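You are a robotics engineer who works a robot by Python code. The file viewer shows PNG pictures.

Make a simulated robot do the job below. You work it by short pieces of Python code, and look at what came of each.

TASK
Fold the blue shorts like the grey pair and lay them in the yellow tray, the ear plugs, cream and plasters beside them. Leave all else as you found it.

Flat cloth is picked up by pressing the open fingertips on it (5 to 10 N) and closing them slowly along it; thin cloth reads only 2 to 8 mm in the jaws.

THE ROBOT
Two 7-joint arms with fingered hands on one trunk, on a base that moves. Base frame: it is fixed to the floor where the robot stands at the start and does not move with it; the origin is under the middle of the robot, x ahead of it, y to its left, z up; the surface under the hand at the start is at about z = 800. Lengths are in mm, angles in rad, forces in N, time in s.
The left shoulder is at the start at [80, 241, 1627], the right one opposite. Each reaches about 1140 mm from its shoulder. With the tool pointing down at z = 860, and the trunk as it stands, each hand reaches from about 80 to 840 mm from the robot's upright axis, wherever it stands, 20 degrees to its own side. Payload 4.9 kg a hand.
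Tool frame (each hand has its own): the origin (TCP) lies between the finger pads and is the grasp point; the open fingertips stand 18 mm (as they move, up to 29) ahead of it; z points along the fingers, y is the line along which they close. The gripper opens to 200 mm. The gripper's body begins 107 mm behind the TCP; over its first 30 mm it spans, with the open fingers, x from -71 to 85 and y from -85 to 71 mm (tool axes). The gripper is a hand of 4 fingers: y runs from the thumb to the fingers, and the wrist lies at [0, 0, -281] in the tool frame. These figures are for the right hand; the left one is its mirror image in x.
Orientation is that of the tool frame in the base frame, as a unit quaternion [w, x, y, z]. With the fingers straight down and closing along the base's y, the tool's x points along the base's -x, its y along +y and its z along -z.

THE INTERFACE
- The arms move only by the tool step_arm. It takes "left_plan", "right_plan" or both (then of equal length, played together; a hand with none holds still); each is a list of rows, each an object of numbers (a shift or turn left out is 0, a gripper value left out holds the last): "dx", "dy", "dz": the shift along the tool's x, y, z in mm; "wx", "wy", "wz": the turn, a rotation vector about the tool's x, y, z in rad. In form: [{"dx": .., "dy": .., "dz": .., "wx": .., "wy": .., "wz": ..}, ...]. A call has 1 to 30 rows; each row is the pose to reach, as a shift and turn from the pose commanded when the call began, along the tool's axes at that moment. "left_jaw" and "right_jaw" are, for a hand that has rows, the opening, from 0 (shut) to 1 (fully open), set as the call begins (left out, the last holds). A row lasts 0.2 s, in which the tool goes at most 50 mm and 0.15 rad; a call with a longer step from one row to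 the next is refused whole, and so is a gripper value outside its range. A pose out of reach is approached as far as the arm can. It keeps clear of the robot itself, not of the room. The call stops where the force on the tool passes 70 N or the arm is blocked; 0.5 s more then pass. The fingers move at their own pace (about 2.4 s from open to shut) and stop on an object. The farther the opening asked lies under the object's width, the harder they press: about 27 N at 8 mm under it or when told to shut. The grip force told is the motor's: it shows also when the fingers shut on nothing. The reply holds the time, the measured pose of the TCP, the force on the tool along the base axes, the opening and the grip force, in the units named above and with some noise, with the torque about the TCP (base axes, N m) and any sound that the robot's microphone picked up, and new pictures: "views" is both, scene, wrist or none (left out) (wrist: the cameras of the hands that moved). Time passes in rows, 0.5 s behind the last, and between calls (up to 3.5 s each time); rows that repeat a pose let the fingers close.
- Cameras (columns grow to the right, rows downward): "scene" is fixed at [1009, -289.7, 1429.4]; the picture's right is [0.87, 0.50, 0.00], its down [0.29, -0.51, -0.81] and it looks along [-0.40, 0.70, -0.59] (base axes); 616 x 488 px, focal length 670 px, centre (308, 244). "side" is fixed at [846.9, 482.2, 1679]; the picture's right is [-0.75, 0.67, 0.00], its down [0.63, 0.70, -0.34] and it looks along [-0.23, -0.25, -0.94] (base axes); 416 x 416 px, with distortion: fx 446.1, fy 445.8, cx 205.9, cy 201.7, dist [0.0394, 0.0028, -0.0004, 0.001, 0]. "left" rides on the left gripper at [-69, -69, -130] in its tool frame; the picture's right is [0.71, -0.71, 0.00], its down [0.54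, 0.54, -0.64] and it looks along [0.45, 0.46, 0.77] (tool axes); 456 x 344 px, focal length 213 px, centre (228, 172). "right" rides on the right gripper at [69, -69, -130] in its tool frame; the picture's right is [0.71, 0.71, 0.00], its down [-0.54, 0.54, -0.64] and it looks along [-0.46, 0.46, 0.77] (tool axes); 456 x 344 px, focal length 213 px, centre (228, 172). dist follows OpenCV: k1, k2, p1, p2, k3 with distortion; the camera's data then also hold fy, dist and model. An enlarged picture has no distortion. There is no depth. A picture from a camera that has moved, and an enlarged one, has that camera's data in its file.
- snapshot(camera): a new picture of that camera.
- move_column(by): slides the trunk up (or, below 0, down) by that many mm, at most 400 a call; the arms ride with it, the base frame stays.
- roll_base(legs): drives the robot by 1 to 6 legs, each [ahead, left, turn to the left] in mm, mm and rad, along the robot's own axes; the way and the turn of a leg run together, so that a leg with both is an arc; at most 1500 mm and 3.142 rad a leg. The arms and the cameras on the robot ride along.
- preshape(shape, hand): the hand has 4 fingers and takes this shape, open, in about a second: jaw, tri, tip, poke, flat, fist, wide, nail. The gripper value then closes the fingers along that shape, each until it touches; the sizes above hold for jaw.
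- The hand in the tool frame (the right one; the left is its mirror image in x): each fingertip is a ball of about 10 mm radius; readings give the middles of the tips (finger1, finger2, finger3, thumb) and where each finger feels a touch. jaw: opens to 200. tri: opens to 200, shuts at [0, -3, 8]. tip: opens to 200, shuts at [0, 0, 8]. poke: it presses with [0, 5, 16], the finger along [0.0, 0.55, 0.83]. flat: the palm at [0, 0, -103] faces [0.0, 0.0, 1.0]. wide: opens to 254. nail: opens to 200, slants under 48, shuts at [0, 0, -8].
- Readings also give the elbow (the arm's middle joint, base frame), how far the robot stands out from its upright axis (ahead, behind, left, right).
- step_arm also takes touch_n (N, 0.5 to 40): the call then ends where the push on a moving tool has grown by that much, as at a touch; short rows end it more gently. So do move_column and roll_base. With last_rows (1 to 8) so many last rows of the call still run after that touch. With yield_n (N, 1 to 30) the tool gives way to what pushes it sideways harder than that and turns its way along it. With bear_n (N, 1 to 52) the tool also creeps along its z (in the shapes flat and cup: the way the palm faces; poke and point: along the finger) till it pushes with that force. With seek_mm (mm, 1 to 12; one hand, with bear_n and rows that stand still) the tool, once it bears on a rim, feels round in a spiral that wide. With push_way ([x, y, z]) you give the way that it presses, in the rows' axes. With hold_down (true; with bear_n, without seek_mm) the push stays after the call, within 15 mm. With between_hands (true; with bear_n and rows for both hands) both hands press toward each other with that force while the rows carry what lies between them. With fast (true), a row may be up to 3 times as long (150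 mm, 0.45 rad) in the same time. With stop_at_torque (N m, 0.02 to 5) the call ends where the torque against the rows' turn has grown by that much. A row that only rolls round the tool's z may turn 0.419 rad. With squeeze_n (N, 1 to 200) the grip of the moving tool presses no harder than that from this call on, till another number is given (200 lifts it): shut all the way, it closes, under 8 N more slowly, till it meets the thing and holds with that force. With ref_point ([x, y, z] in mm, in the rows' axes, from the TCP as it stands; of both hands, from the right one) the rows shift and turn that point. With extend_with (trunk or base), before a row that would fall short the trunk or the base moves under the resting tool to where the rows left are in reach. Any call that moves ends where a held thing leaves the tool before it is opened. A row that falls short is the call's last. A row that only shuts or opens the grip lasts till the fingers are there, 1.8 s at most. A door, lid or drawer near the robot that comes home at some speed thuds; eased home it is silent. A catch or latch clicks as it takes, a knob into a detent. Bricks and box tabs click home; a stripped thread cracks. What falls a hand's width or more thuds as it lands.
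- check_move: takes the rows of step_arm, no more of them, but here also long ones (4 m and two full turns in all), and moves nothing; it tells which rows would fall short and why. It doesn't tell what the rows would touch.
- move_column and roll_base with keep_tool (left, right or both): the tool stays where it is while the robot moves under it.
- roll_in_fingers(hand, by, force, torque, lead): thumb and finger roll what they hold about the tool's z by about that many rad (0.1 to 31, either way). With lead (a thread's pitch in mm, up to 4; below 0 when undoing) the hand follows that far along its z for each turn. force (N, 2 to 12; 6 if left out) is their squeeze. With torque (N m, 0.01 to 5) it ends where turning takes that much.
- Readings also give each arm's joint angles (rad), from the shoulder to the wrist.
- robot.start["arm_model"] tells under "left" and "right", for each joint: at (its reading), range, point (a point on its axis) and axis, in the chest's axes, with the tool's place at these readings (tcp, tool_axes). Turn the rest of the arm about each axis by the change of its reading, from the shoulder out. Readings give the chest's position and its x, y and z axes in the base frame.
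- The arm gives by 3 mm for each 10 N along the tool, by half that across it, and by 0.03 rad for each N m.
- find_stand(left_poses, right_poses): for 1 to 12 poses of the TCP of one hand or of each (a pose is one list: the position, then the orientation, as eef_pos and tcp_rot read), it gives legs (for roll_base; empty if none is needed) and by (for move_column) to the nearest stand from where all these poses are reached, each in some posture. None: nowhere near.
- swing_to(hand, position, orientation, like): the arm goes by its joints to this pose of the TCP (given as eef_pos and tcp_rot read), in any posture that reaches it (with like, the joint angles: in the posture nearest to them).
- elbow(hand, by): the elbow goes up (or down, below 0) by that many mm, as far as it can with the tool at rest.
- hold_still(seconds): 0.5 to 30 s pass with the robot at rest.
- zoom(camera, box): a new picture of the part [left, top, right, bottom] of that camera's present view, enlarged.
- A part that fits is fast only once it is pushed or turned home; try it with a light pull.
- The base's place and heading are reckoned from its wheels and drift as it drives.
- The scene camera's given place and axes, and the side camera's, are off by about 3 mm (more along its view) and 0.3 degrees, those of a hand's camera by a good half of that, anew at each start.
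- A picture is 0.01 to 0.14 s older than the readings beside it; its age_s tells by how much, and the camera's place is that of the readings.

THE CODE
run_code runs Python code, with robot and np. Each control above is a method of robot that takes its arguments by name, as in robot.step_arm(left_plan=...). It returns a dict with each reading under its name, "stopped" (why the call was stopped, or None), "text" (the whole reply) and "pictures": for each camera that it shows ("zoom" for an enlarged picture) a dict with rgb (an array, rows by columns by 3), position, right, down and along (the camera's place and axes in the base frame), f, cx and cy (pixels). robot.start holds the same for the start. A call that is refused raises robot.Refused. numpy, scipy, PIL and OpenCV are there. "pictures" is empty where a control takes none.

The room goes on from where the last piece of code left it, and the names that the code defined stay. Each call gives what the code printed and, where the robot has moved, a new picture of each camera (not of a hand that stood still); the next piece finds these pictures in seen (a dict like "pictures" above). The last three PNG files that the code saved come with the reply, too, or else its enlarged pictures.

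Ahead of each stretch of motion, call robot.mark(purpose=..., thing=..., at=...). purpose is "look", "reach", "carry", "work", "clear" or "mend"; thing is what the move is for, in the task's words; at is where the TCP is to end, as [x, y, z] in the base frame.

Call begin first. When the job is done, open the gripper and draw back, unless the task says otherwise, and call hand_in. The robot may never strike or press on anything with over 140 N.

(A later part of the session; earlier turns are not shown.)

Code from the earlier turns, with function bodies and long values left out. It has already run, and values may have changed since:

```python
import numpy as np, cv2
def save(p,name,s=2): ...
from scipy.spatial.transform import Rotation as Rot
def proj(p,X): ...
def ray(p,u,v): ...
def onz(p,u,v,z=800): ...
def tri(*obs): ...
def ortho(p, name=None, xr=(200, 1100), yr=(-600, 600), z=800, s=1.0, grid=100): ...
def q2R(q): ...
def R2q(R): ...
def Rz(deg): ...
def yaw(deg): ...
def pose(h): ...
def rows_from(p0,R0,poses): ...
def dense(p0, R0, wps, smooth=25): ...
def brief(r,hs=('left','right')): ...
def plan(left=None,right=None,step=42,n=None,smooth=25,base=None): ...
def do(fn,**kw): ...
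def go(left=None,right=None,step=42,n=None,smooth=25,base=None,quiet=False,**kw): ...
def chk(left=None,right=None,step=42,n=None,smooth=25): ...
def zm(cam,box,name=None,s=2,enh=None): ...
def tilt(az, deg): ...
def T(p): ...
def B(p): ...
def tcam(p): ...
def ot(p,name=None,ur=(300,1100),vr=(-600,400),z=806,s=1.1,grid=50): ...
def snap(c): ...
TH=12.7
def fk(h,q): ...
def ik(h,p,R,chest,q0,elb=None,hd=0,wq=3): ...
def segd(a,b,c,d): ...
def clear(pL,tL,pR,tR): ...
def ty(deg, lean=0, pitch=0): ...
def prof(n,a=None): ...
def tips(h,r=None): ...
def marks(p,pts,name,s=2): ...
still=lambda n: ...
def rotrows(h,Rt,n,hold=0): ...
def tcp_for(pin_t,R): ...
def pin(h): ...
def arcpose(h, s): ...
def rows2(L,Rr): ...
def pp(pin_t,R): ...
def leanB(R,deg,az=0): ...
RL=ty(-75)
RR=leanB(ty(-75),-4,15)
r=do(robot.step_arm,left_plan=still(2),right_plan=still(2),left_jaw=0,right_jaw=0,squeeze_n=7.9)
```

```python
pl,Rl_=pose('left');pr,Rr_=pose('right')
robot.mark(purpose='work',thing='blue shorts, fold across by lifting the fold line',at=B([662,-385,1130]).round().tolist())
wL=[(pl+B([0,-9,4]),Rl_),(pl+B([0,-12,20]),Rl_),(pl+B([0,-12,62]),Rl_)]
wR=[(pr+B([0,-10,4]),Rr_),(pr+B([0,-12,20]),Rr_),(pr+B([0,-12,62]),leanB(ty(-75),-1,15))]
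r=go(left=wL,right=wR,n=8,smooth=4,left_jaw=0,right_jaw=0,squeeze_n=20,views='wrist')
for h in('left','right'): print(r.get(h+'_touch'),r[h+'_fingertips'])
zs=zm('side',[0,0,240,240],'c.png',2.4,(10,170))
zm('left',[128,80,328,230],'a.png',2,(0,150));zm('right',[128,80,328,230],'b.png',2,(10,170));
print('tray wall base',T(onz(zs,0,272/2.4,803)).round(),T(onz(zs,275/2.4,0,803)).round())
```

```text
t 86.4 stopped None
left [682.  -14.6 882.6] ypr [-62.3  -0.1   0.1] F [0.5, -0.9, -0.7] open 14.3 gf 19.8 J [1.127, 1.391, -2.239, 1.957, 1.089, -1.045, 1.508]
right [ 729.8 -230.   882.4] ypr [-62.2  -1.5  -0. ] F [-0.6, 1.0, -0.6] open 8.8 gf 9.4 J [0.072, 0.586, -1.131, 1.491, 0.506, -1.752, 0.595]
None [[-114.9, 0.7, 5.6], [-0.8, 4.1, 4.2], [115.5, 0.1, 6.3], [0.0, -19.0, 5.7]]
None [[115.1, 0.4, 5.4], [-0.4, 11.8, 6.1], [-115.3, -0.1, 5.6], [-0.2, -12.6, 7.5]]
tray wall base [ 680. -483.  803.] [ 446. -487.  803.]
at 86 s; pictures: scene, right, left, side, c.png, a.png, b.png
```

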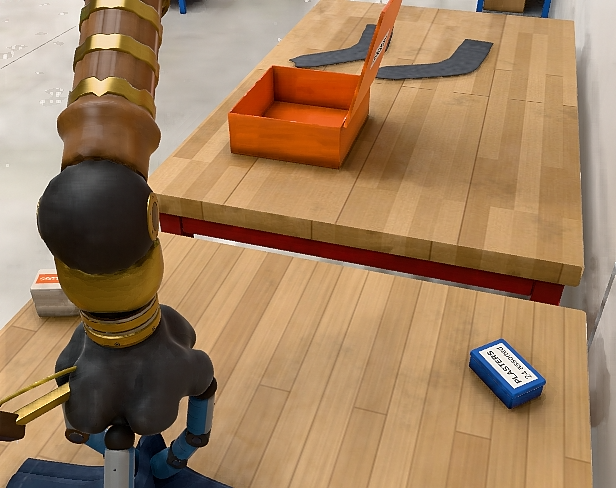

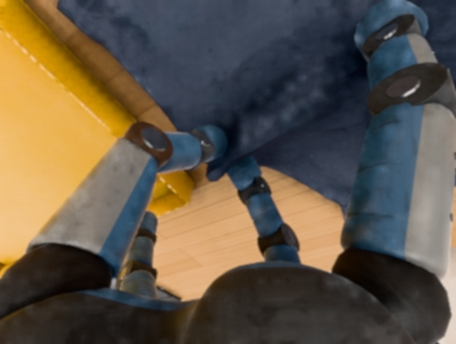

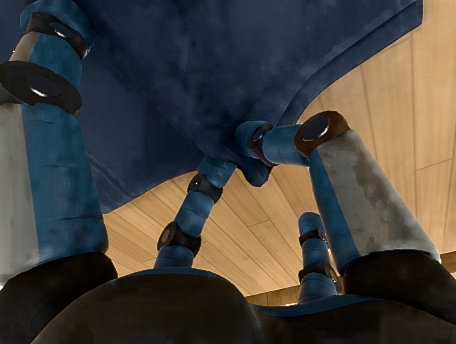

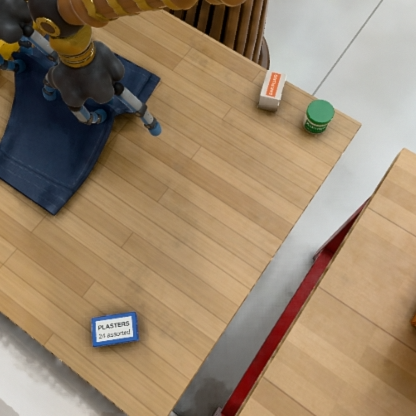

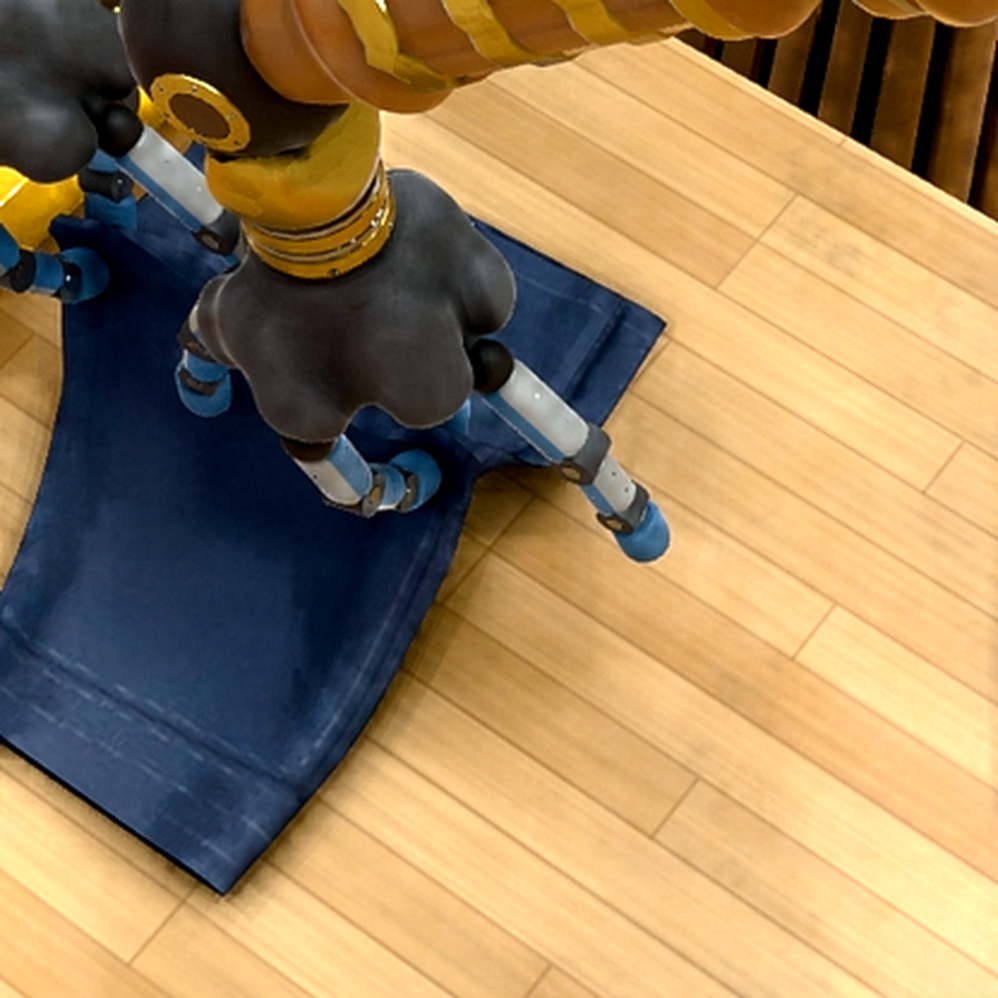

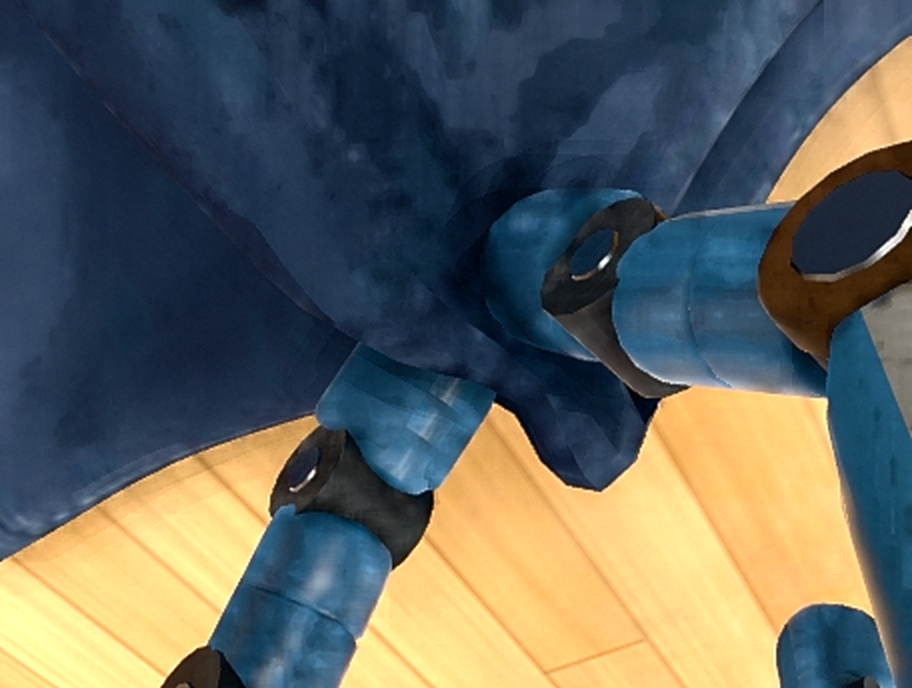

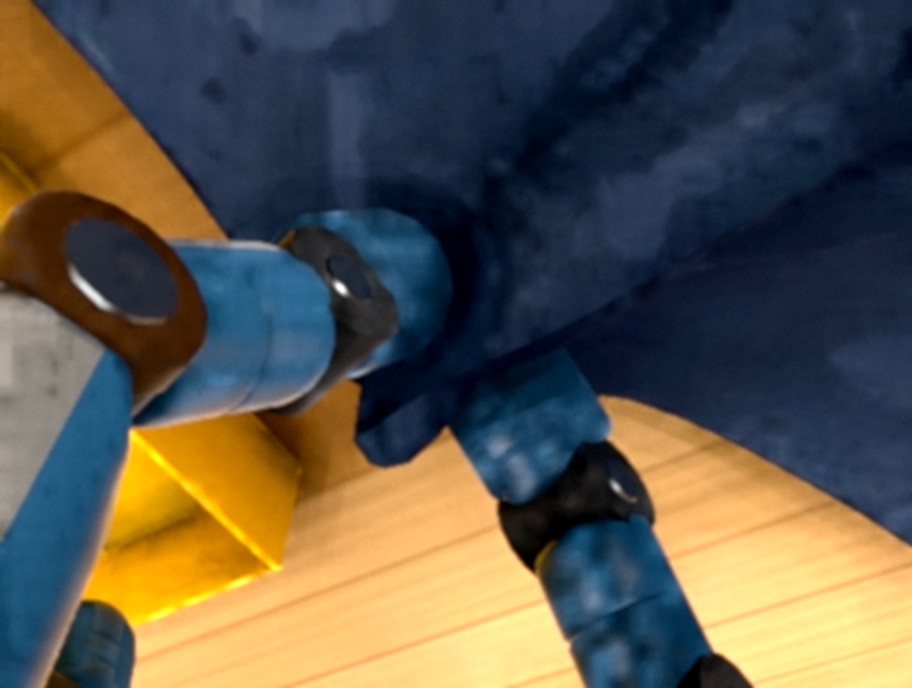

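```python
PINS={'left':np.array([0,-7.5,5.]),'right':np.array([0,-0.5,6.5])}
def pin(h):
    p,R=pose(h);return T(p+R.apply(PINS[h]))
def hp(h,pt,R): return (B(pt)-R.apply(PINS[h]),R)
print(pin('left'),pin('right'))
dLR=pin('left')-pin('right');dLR[2]=0;dLR[0]=-2
def Rp(pitch): return Rz(TH+15)*Rot.from_euler('y',-pitch,degrees=True)*yaw(-90)
def both(pts): return [hp('left',np.array(p[:3])+dLR,Rp(p[3])) for p in pts],[hp('right',np.array(p[:3]),Rp(p[3])) for p in pts]
carry=[(662,-385,1060,6),(668,-450,1125,12),(695,-900,1125,18)]
lay=[(708,-900,1060,18),(660,-900,1030,20),(580,-900,965,24),(500,-900,885,28),(452,-900,833,29)]
wL,wR=both(carry+lay)
c=chk(left=wL,right=wR,n=30,smooth=30)
```

```text
[ 654.86888272 -166.13084419  877.5922552 ] [ 660.93812169 -385.11195996  875.90252812]
every row is in reach
left fingertips at the last pose, as now bent (base frame): [[648.0, -664.0, 836.0], [597.0, -561.0, 838.0], [540.0, -459.0, 835.0], [579.0, -570.0, 826.0]]
right fingertips at the last pose, as now bent (base frame): [[586.0, -677.0, 833.0], [648.0, -774.0, 837.0], [693.0, -880.0, 832.0], [630.0, -784.0, 825.0]]
at 86 s; pictures: scene, side
```

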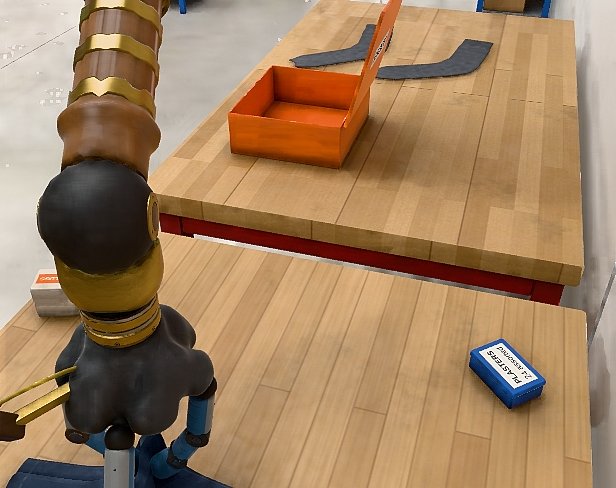

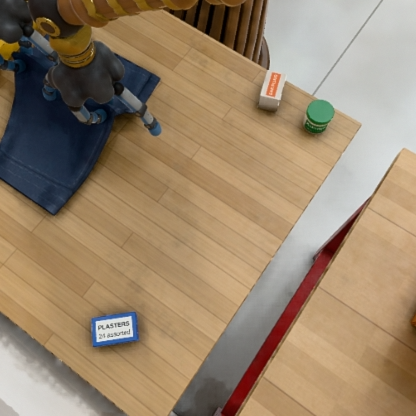

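```python
wL,wR=both([(662,-385,1060,6),(664,-392,1125,10)])
robot.mark(purpose='work',thing='blue shorts, fold across by lifting the fold line',at=wR[-1][0].round().tolist())
r=go(left=wL,right=wR,step=24,views='wrist')
print(pin('left'),pin('right'),T(r['left_elbow']),T(r['right_elbow']))
zs=zm('side',[0,0,240,240],'c.png',2.4,(10,170));zc=zm('scene',[0,230,326,488],'b.png',1.8,(10,170))
```

```text
t 89.5 stopped None
left [ 689.3  -19.2 1131.4] ypr [-62.   -0.1   9.7] F [0.1, -1.2, -0.5] open 14.3 gf 20.4 J [1.213, 1.751, -1.906, 2.344, 1.281, -1.216, 1.67]
right [ 733.3 -237.1 1129.7] ypr [-62.4  -0.    9.9] F [0.1, 0.5, -0.8] open 8.0 gf 9.1 J [0.215, 0.977, -1.276, 1.922, 0.902, -1.906, 0.962]
[ 661.89721765 -172.00763685 1125.20982988] [ 663.84268004 -392.35261544 1123.21124881] [ 488.44674803  179.20107238 1563.9       ] [ 463.76847756 -761.79541166 1252.4       ]
at 91 s; pictures: scene, right, left, side, c.png, b.png
```

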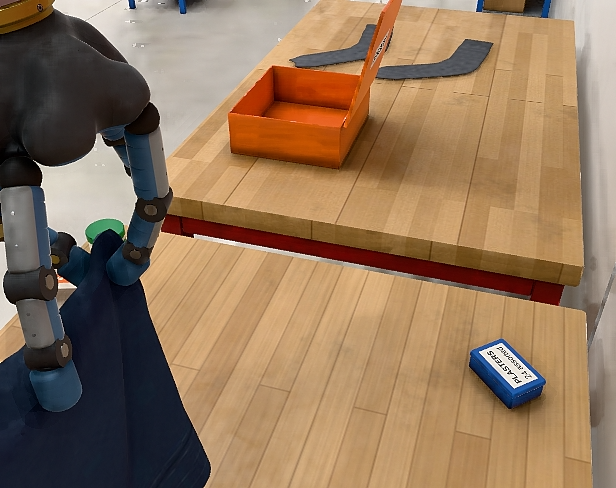

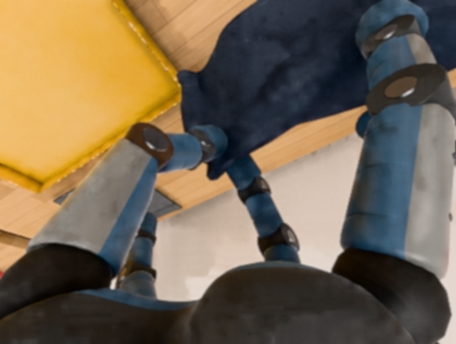

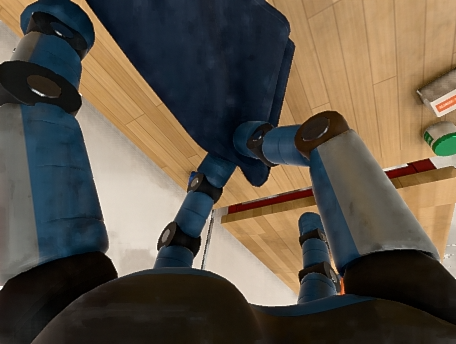

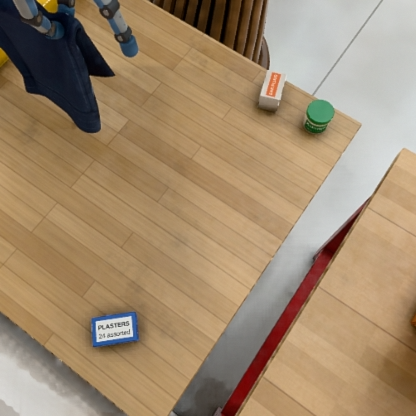

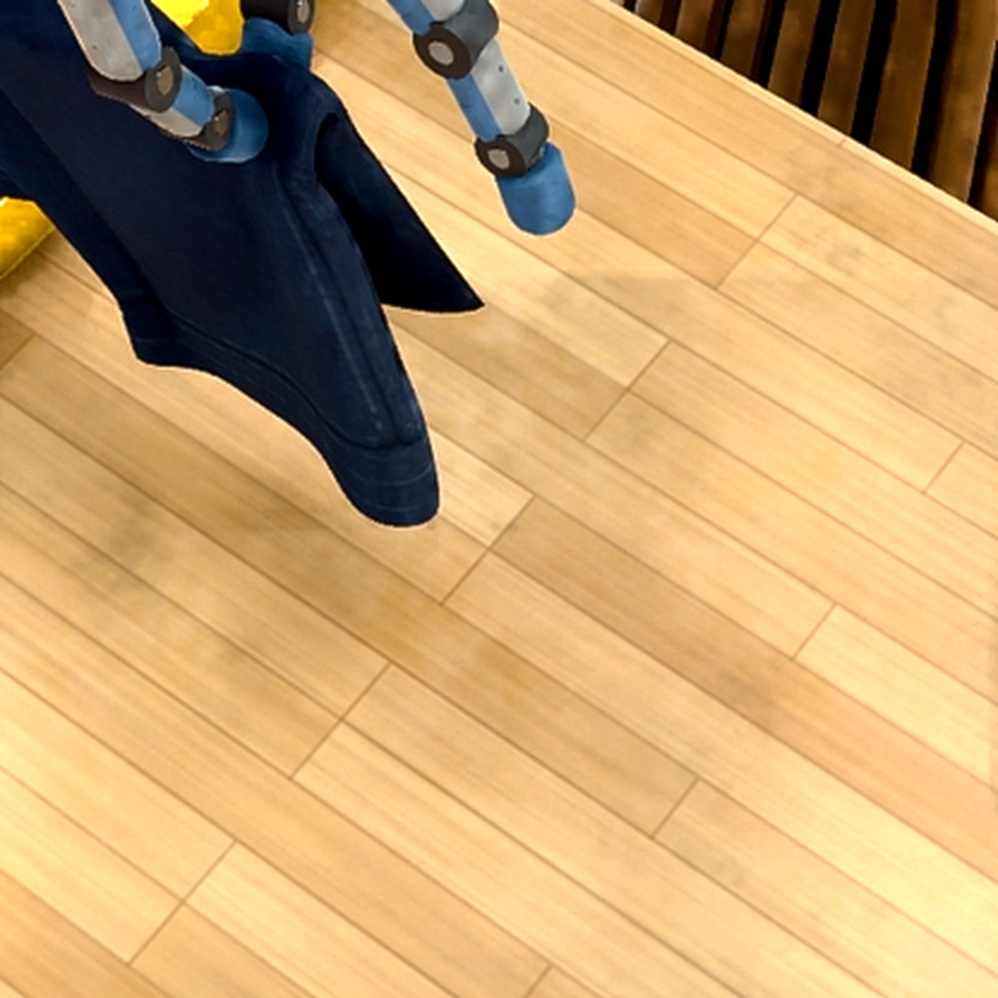

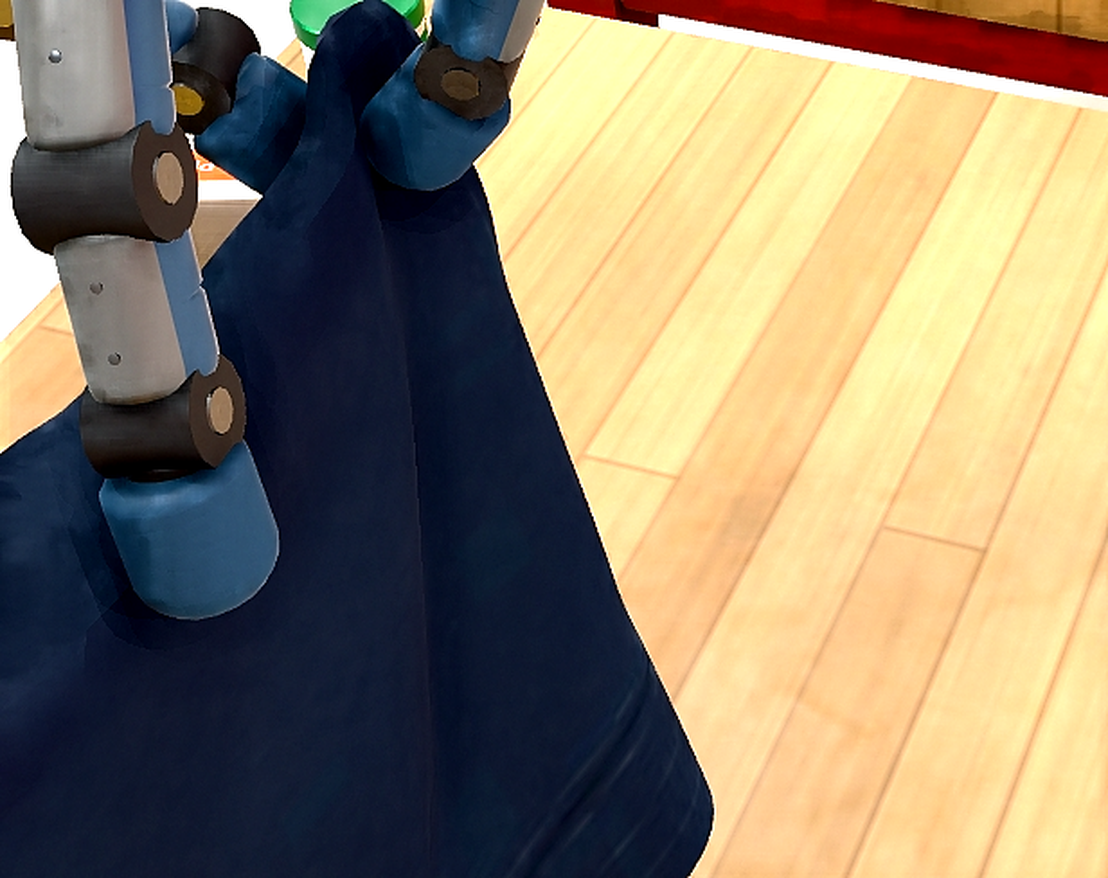

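```python
cl=r['pictures']['left'];cr=r['pictures']['right']
for nm,o in[('waist left',[(zs,415/2.4,522/2.4),(zc,703/1.8,850/1.8)]),('lower inner hem',[(zs,484/2.4,305/2.4),(cl,295,45)]),('waist right?',[(zs,137/2.4,358/2.4),(cr,178,72)])]:
    a,e=tri(*o);print(nm,T(a).round(),e)
zr=zm('right',[100,0,340,181],'a.png',2.4,(10,170));zl=zm('left',[80,0,330,188],'b.png',2.4,(0,130))
ot(cr,'c.png',ur=(340,800),vr=(-1050,-400),z=840,s=1.6);
```

```text
waist left [ 697. -157.  862.] [12.0, 12.0]
lower inner hem [ 602. -165.  941.] [0.2, 0.2]
waist right? [ 680. -459.  750.] [36.3, 36.3]
at 92 s; pictures: a.png, b.png, c.png
```

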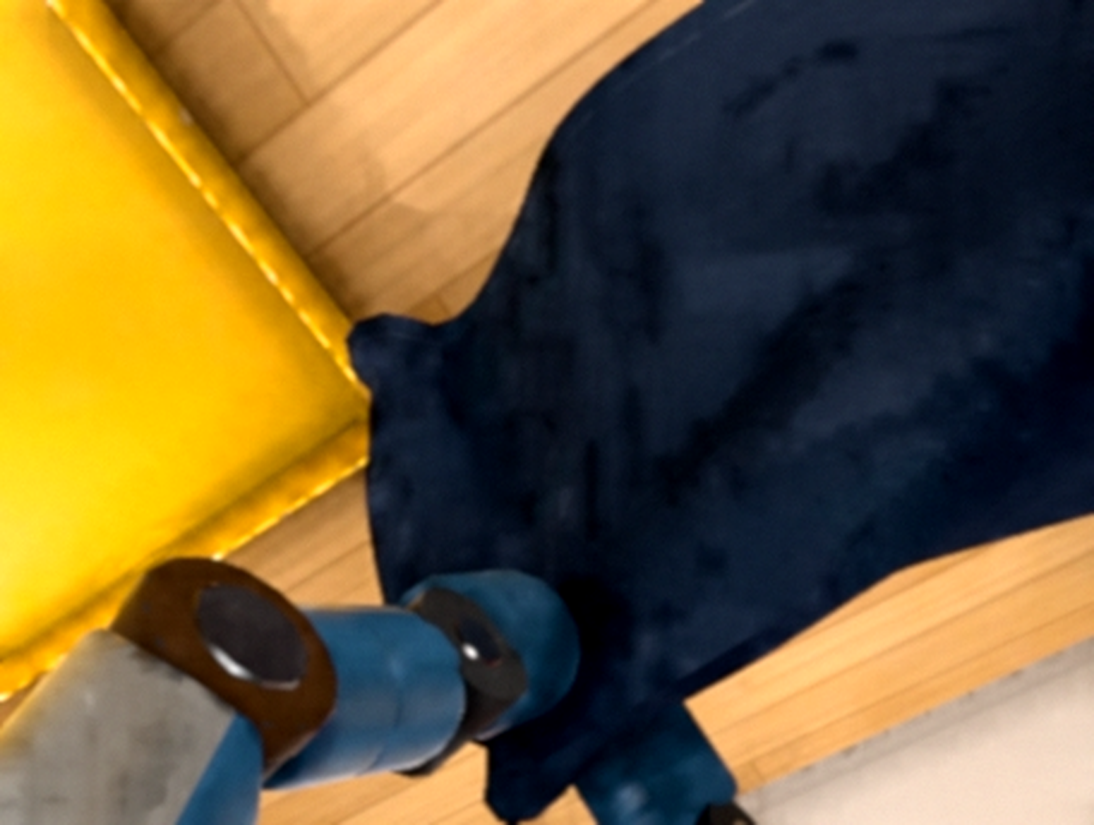

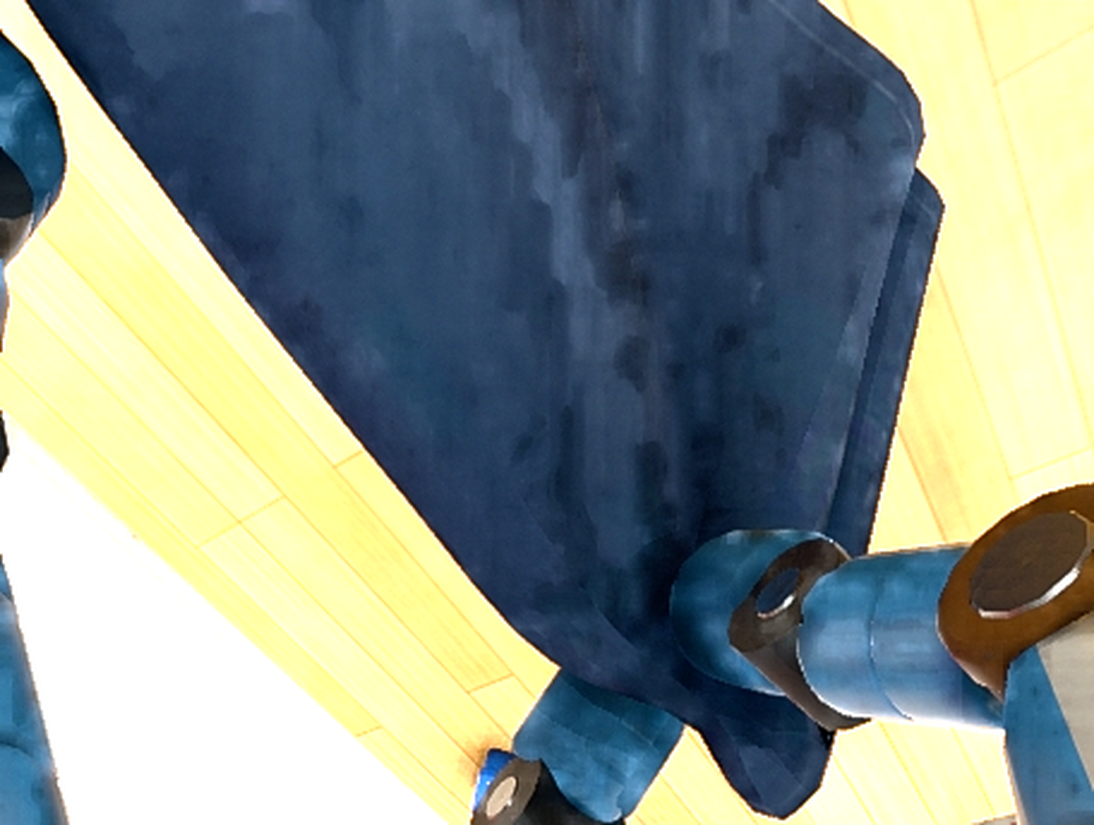

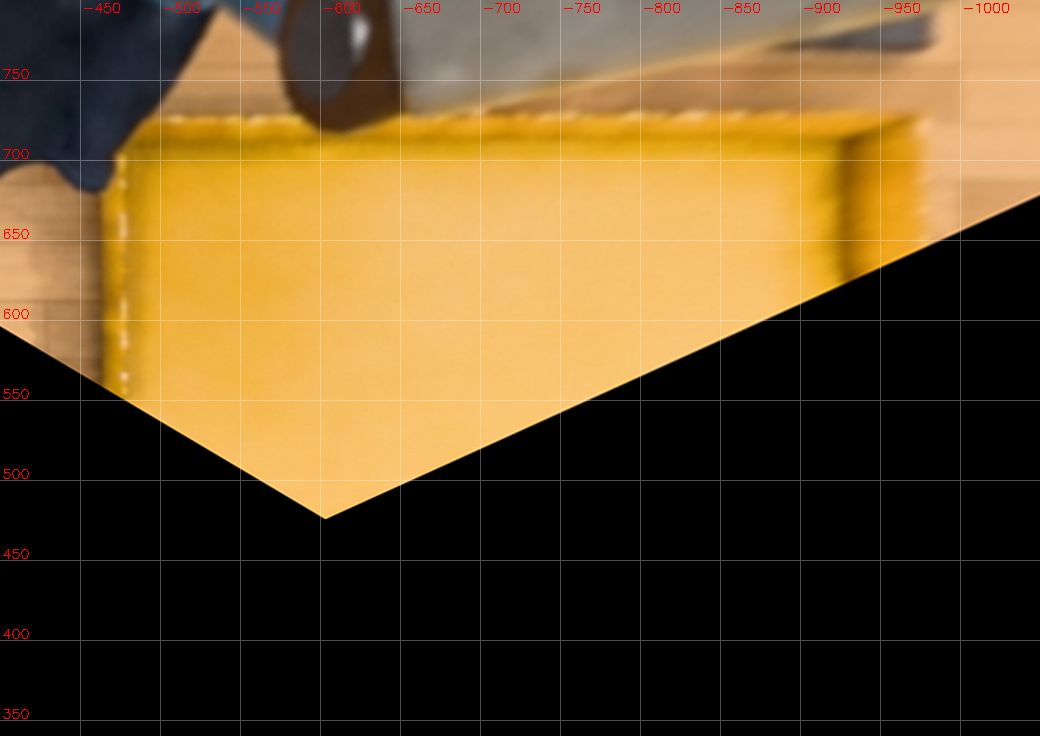

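```python
def hemfit(p,pts,z): return [T(onz(p,u/2.4,v/2.4,z)).round()[:2].tolist() for u,v in pts]
for z in(935,950):
    print(z,'L',hemfit(zl,[(943,207),(922,135),(900,70),(820,0)],z))
    print(z,'R',hemfit(zr,[(352,335),(385,315),(445,322),(510,235),(560,125),(700,0)],z))
print('waist',[T(onz(zs,u/2.4,v/2.4,868)).round()[:2].tolist() for u,v in[(137,358),(210,372),(310,440),(380,520),(437,505)]])
```

```text
935 L [[602.0, -161.0], [601.0, -181.0], [602.0, -198.0], [615.0, -222.0]]
935 R [[652.0, -438.0], [652.0, -426.0], [664.0, -412.0], [654.0, -382.0], [638.0, -355.0], [633.0, -311.0]]
950 L [[602.0, -166.0], [601.0, -185.0], [602.0, -201.0], [614.0, -224.0]]
950 R [[647.0, -434.0], [648.0, -422.0], [659.0, -409.0], [649.0, -380.0], [634.0, -355.0], [630.0, -312.0]]
waist [[696.0, -333.0], [681.0, -297.0], [681.0, -230.0], [696.0, -172.0], [673.0, -154.0]]
at 92 s; pictures: none, as the robot has not moved
```

```python
wL,wR=both([(680,-895,1120,45)])
c=chk(left=wL,right=wR,step=30)
if 'every row is in reach' in c['text']:
    robot.mark(purpose='carry',thing='blue shorts to the yellow tray',at=wR[-1][0].round().tolist())
    r=go(left=wL,right=wR,step=30,views='wrist')
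    print(pin('left'),pin('right'),T(r['left_elbow']),T(r['right_elbow']))
    cl=r['pictures']['left'];cr=r['pictures']['right']
    save(cl,'a.png',2.4);save(cr,'b.png',2.4)
```

```text
every row is in reach
left fingertips at the last pose, as now bent (base frame): [[865.0, -611.0, 1123.0], [814.0, -509.0, 1127.0], [759.0, -406.0, 1123.0], [800.0, -515.0, 1110.0]]
right fingertips at the last pose, as now bent (base frame): [[809.0, -621.0, 1120.0], [870.0, -719.0, 1127.0], [916.0, -825.0, 1120.0], [855.0, -727.0, 1110.0]]
t 97.3 stopped None
left [ 808.  -509.5 1127.8] ypr [-62.9   0.1  45. ] F [-0.6, -0.1, -1.2] open 14.2 gf 20.1 J [-0.129, 1.559, -1.93, 1.686, 0.944, -1.77, 2.347]
right [ 859.4 -725.8 1124.9] ypr [-62.2   0.2  44.9] F [-0.3, 1.0, -0.8] open 5.2 gf 9.3 J [1.529, 1.023, -1.62, 2.066, 1.054, -0.997, 0.01]
[ 674.50747624 -675.09672782 1118.96061444] [ 682.89537495 -895.85901854 1119.94460914] [ 617.25482775 -360.00891325 1473.9       ] [   82.51883307 -1020.71367787  1259.        ]
at 97 s; pictures: scene, right, left, side, a.png, b.png
```

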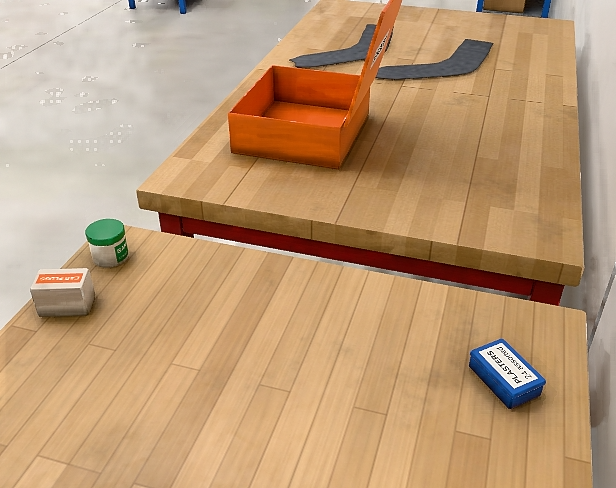

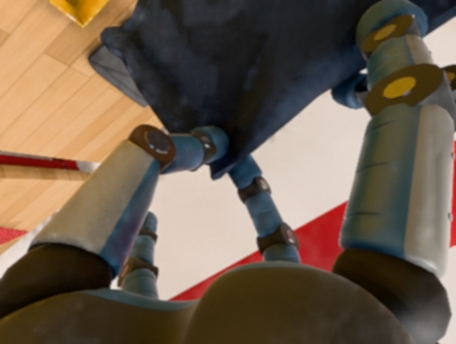

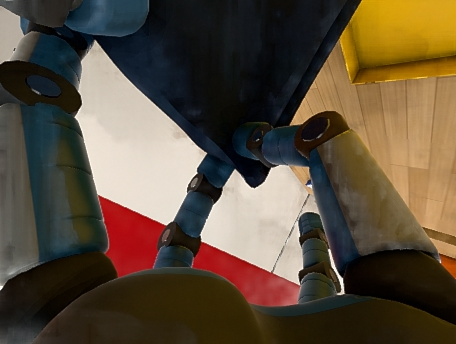

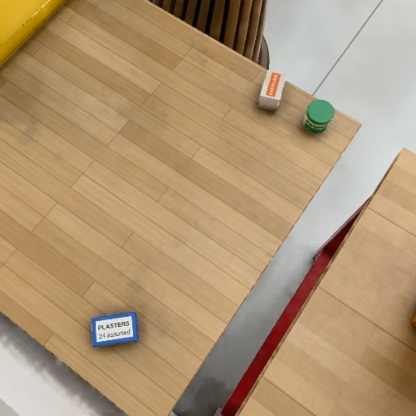

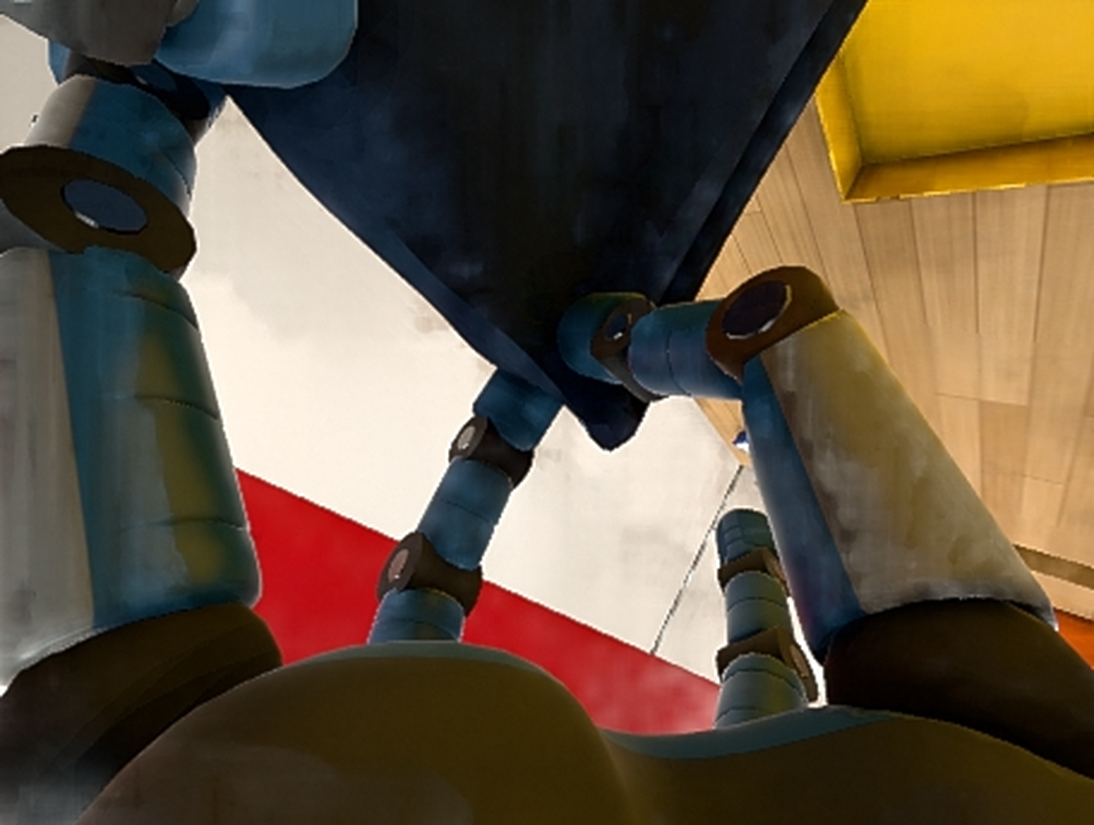

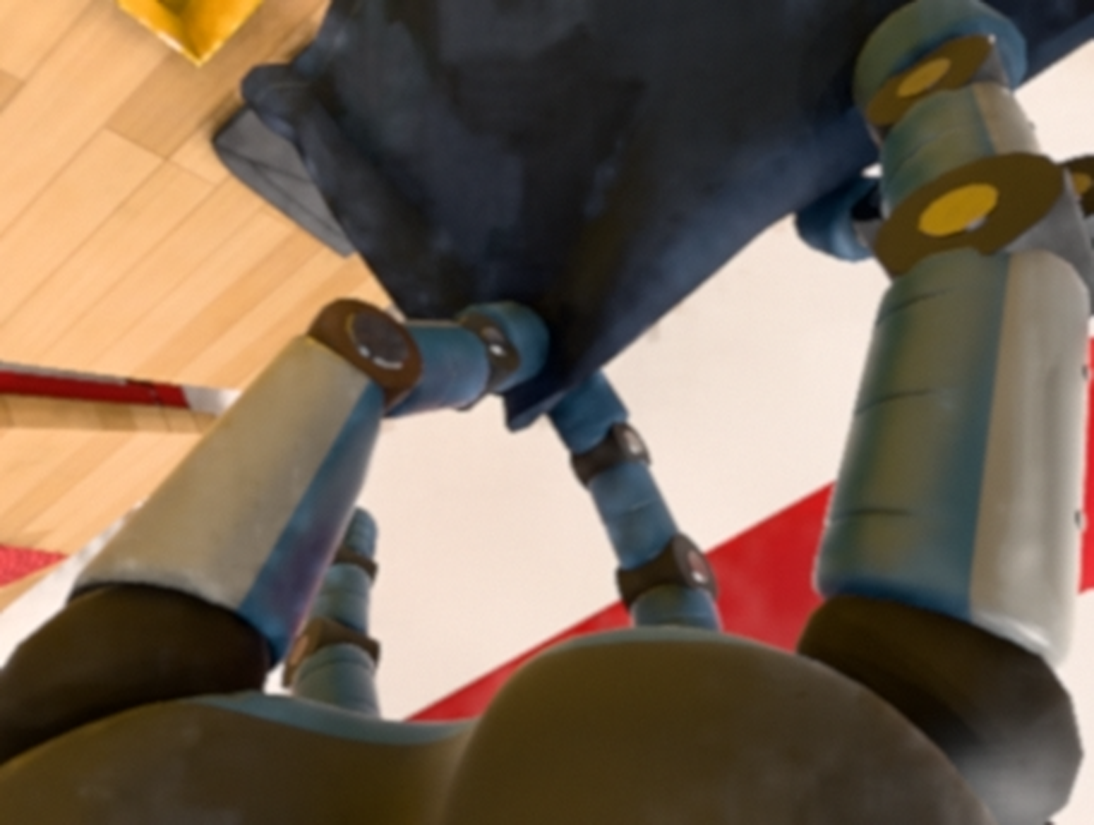

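```python
def onv(p,u,v,vv):
    o,d=ray(tcam(p),u,v);return o+d*(vv-o[1])/d[1]
for vv in(-655,-668,-680):
    print(vv,[onv(cl,u/2.4,v/2.4,vv).round().tolist() for u,v in[(700,285),(770,160),(865,2),(825,2)]])
for z in(930,945): print(z,[T(onz(cr,u/2.4,v/2.4,z)).round().tolist() for u,v in[(243,88),(305,52),(328,2)]])
print('tray far left',T(onz(cl,845/2.4,200/2.4,840)).round(),'far right',T(onz(cr,199/2.4,66/2.4,840)).round(),'grey corner',T(onz(cr,214/2.4,140/2.4,815)).round())
print(r['right_fingertips'],r['left_fingertips'])
```

```text
-655 [[659.0, -655.0, 1068.0], [658.0, -655.0, 1010.0], [655.0, -655.0, 925.0], [674.0, -655.0, 914.0]]
-668 [[648.0, -668.0, 1079.0], [648.0, -668.0, 1027.0], [644.0, -668.0, 951.0], [661.0, -668.0, 941.0]]
-680 [[638.0, -680.0, 1089.0], [638.0, -680.0, 1042.0], [635.0, -680.0, 975.0], [650.0, -680.0, 966.0]]
930 [[691.0, -946.0, 930.0], [698.0, -915.0, 930.0], [690.0, -893.0, 930.0]]
945 [[680.0, -941.0, 945.0], [687.0, -912.0, 945.0], [680.0, -891.0, 945.0]]
tray far left [ 720. -480.  840.] far right [ 729. -981.  840.] grey corner [  781. -1026.   815.]
[[114.9, -0.2, 7.4], [-0.1, 12.0, 8.8], [-116.3, 0.3, 7.5], [0.3, -11.3, 6.6]] [[-115.8, -0.1, 6.9], [-1.2, 5.1, 4.5], [115.5, 0.1, 6.3], [-0.1, -18.0, 4.3]]
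at 97 s; pictures: none, as the robot has not moved
```

```python
dLR=pin('left')-pin('right');dLR[2]=0;dLR[0]=-3;print(dLR)
wL,wR=both([(698,-895,1080,46),(680,-895,1030,46),(648,-895,988,44),(603,-895,968,40),(556,-895,935,34)])
c=chk(left=wL,right=wR,step=17,smooth=15)
if 'every row is in reach' in c['text']:
    robot.mark(purpose='carry',thing='blue shorts into the yellow tray',at=B([435,-895,838]).round().tolist())
    r=go(left=wL,right=wR,step=17,smooth=15,views='wrist')
    print(pin('left'),pin('right'),T(r['left_elbow']),T(r['right_elbow']))
    cl=r['pictures']['left'];cr=r['pictures']['right']
    zl=zm('left',[110,0,380,204],'a.png',2.4,(0,130));zr=zm('right',[70,0,340,204],'b.png',2.4,(10,170))
```

```text
[ -3.         220.76229072   0.        ]
every row is in reach
left fingertips at the last pose, as now bent (base frame): [[750.0, -637.0, 937.0], [699.0, -534.0, 941.0], [641.0, -432.0, 937.0], [682.0, -542.0, 928.0]]
right fingertips at the last pose, as now bent (base frame): [[685.0, -649.0, 934.0], [748.0, -745.0, 940.0], [793.0, -853.0, 935.0], [730.0, -755.0, 928.0]]
t 102.5 stopped None
left [ 692.3 -537.2  944. ] ypr [-62.   -0.   34.3] F [0.6, -0.5, -0.3] open 14.2 gf 20.3 J [-0.218, 1.286, -2.005, 1.604, 0.871, -1.644, 2.508]
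right [ 733.9 -752.   939.6] ypr [-62.4   0.3  33.9] F [0.0, 0.5, -1.1] open 4.9 gf 9.1 J [1.737, 1.059, -2.053, 2.044, 0.895, -0.84, -0.002]
[ 554.0078113  -677.14754626  935.64105675] [ 553.71818911 -894.09046382  933.92812078] [ 582.54616776 -385.29703143 1351.9       ] [ 5.60158007e-01 -1.00685635e+03  1.26000000e+03]
at 103 s; pictures: scene, right, left, side, a.png, b.png
```

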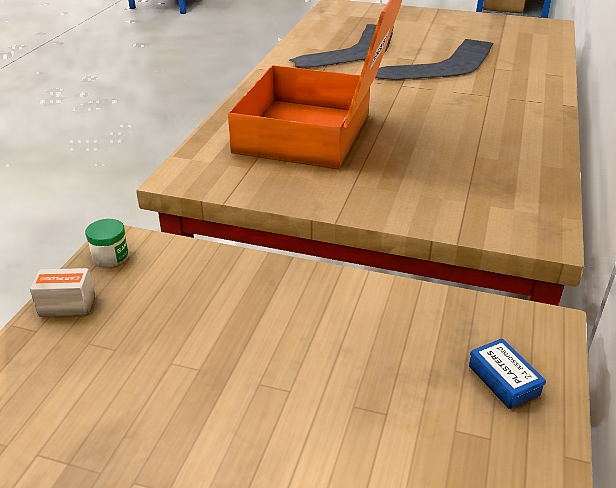

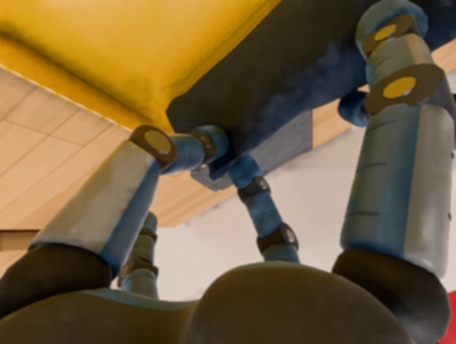

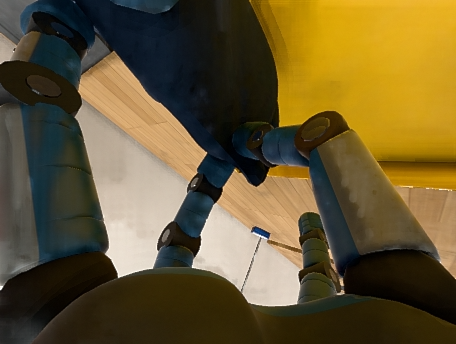

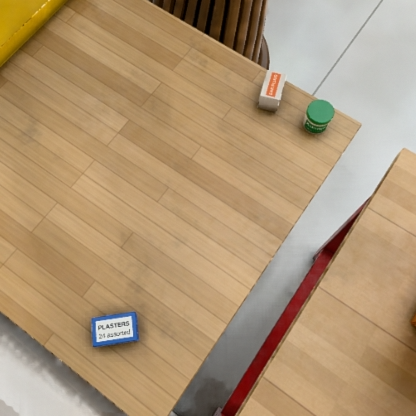

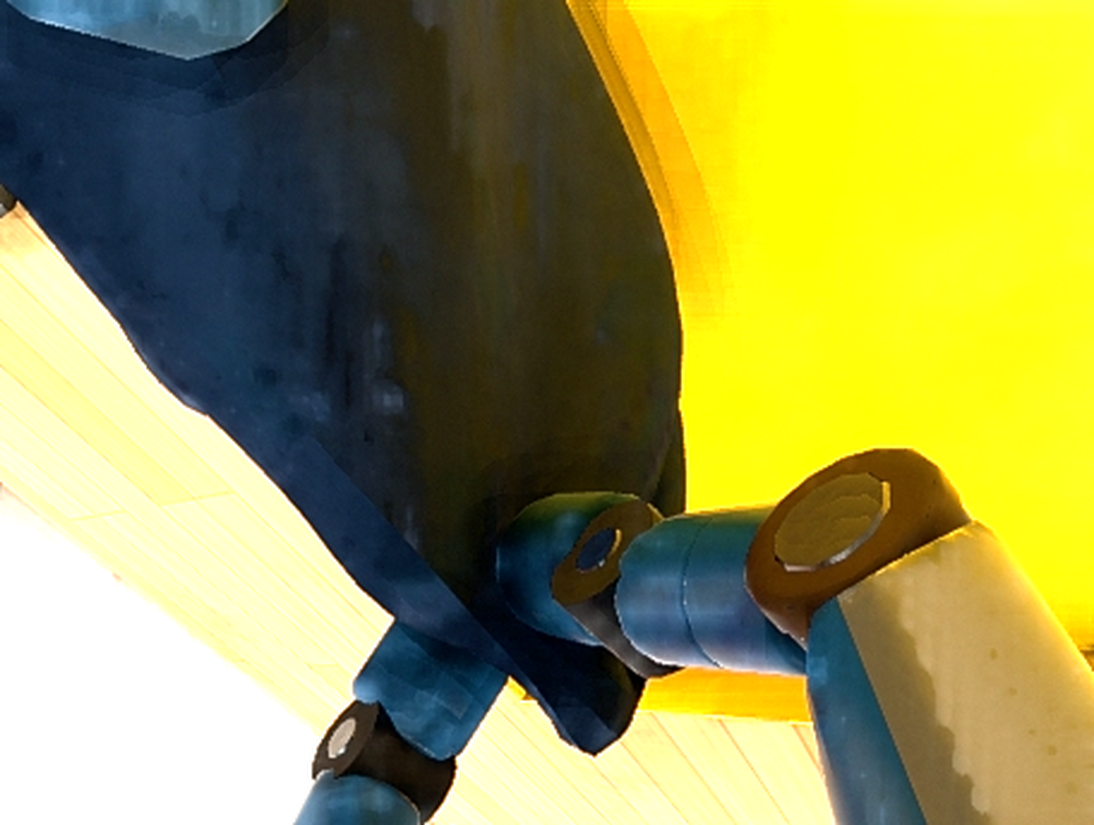

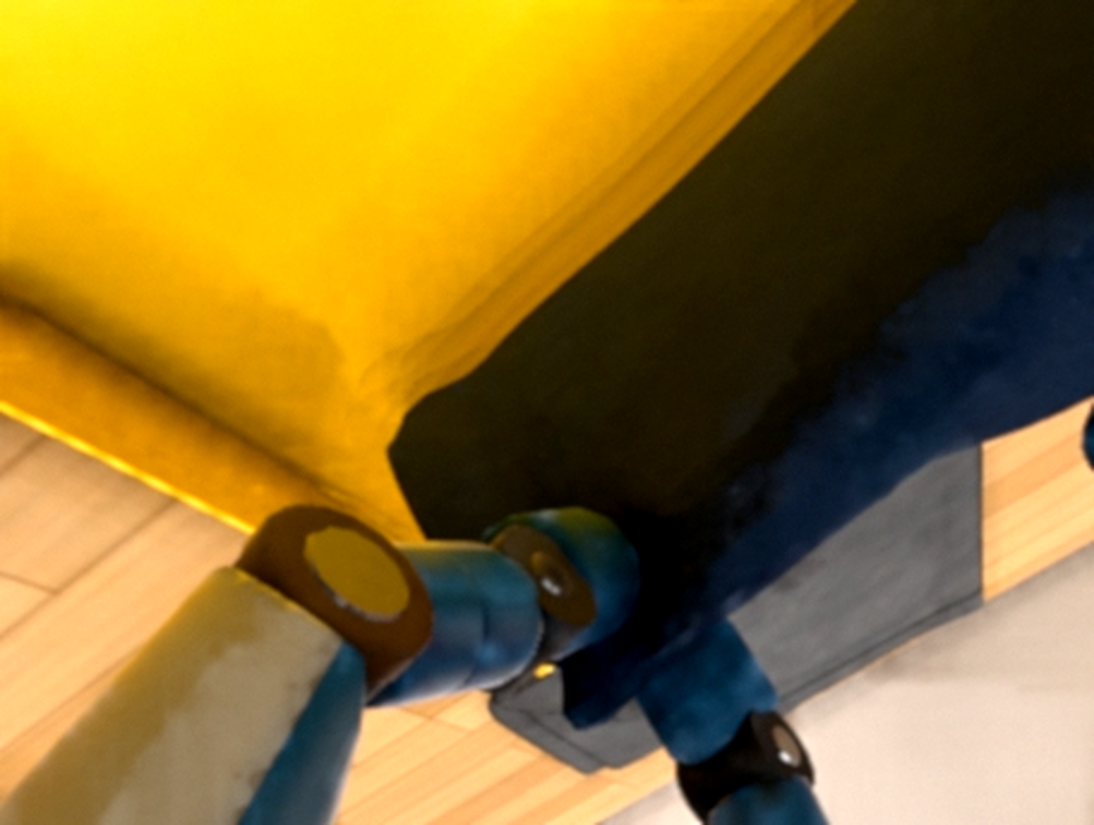

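```python
for z in(810,825):
    print(z,'R',hemfit(zr,[(388,455),(410,408),(470,375),(600,252),(857,0)],z))
    print(z,'L',hemfit(zl,[(568,0),(630,140),(672,260),(680,390),(686,500)],z))
print('right wall',hemfit(zr,[(0,408),(245,530)],840),hemfit(zr,[(0,300),(330,490)],807))
```

```text
810 R [[605.0, -953.0], [595.0, -936.0], [599.0, -916.0], [591.0, -865.0], [577.0, -782.0]]
810 L [[567.0, -729.0], [567.0, -698.0], [569.0, -666.0], [583.0, -625.0], [600.0, -579.0]]
825 R [[590.0, -946.0], [581.0, -930.0], [585.0, -912.0], [578.0, -864.0], [565.0, -788.0]]
825 L [[558.0, -732.0], [558.0, -704.0], [560.0, -674.0], [574.0, -637.0], [589.0, -594.0]]
right wall [[504.0, -983.0], [567.0, -982.0]] [[506.0, -980.0], [605.0, -976.0]]
at 103 s; pictures: none, as the robot has not moved
```

```python
dLR=np.array([-3,220.,0])
wL,wR=both([(505,-896,890,29),(462,-897,852,24),(440,-897,832,21)])
c=chk(left=wL,right=wR,step=17,smooth=15)
if 'every row is in reach' in c['text']:
    robot.mark(purpose='carry',thing='blue shorts into the yellow tray',at=wR[-1][0].round().tolist())
    r=go(left=wL,right=wR,step=17,smooth=15,views='wrist')
    print(pin('left'),pin('right'),r.get('left_touch'),r.get('right_touch'),T(tips('left')).round(),T(tips('right')).round())
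    cl=r['pictures']['left'];cr=r['pictures']['right']
    zl=zm('left',[90,20,390,246],'a.png',2.4,(0,130));zr=zm('right',[70,20,370,246],'b.png',2.4,(10,170))
```

```text
every row is in reach
left fingertips at the last pose, as now bent (base frame): [[635.0, -663.0, 832.0], [586.0, -559.0, 835.0], [528.0, -457.0, 832.0], [566.0, -568.0, 826.0]]
right fingertips at the last pose, as now bent (base frame): [[575.0, -677.0, 831.0], [639.0, -773.0, 836.0], [683.0, -881.0, 833.0], [619.0, -784.0, 827.0]]
t 105.5 stopped None
left [ 580.  -561.6  836.7] ypr [-62.4  -0.3  20.6] F [1.6, 0.1, 0.2] open 14.3 gf 20.5 J [-0.246, 1.103, -2.005, 1.562, 0.843, -1.473, 2.555]
right [ 624.1 -779.6  840.2] ypr [-62.3  -0.   20.9] F [0.4, 0.1, -0.7] open 4.3 gf 9.2 J [1.752, 1.155, -2.3, 2.007, 0.782, -0.817, 0.113]
[ 437.27676909 -676.76275734  829.37660927] [ 439.22627373 -897.25753492  833.94861176] None None [[ 474. -787.  831.]
 [ 448. -675.  834.]
 [ 415. -563.  830.]
 [ 428. -679.  826.]] [[  410.  -786.   833.]
 [  450.  -894.   837.]
 [  470. -1009.   833.]
 [  429.  -900.   828.]]
at 106 s; pictures: scene, right, left, side, a.png, b.png
```

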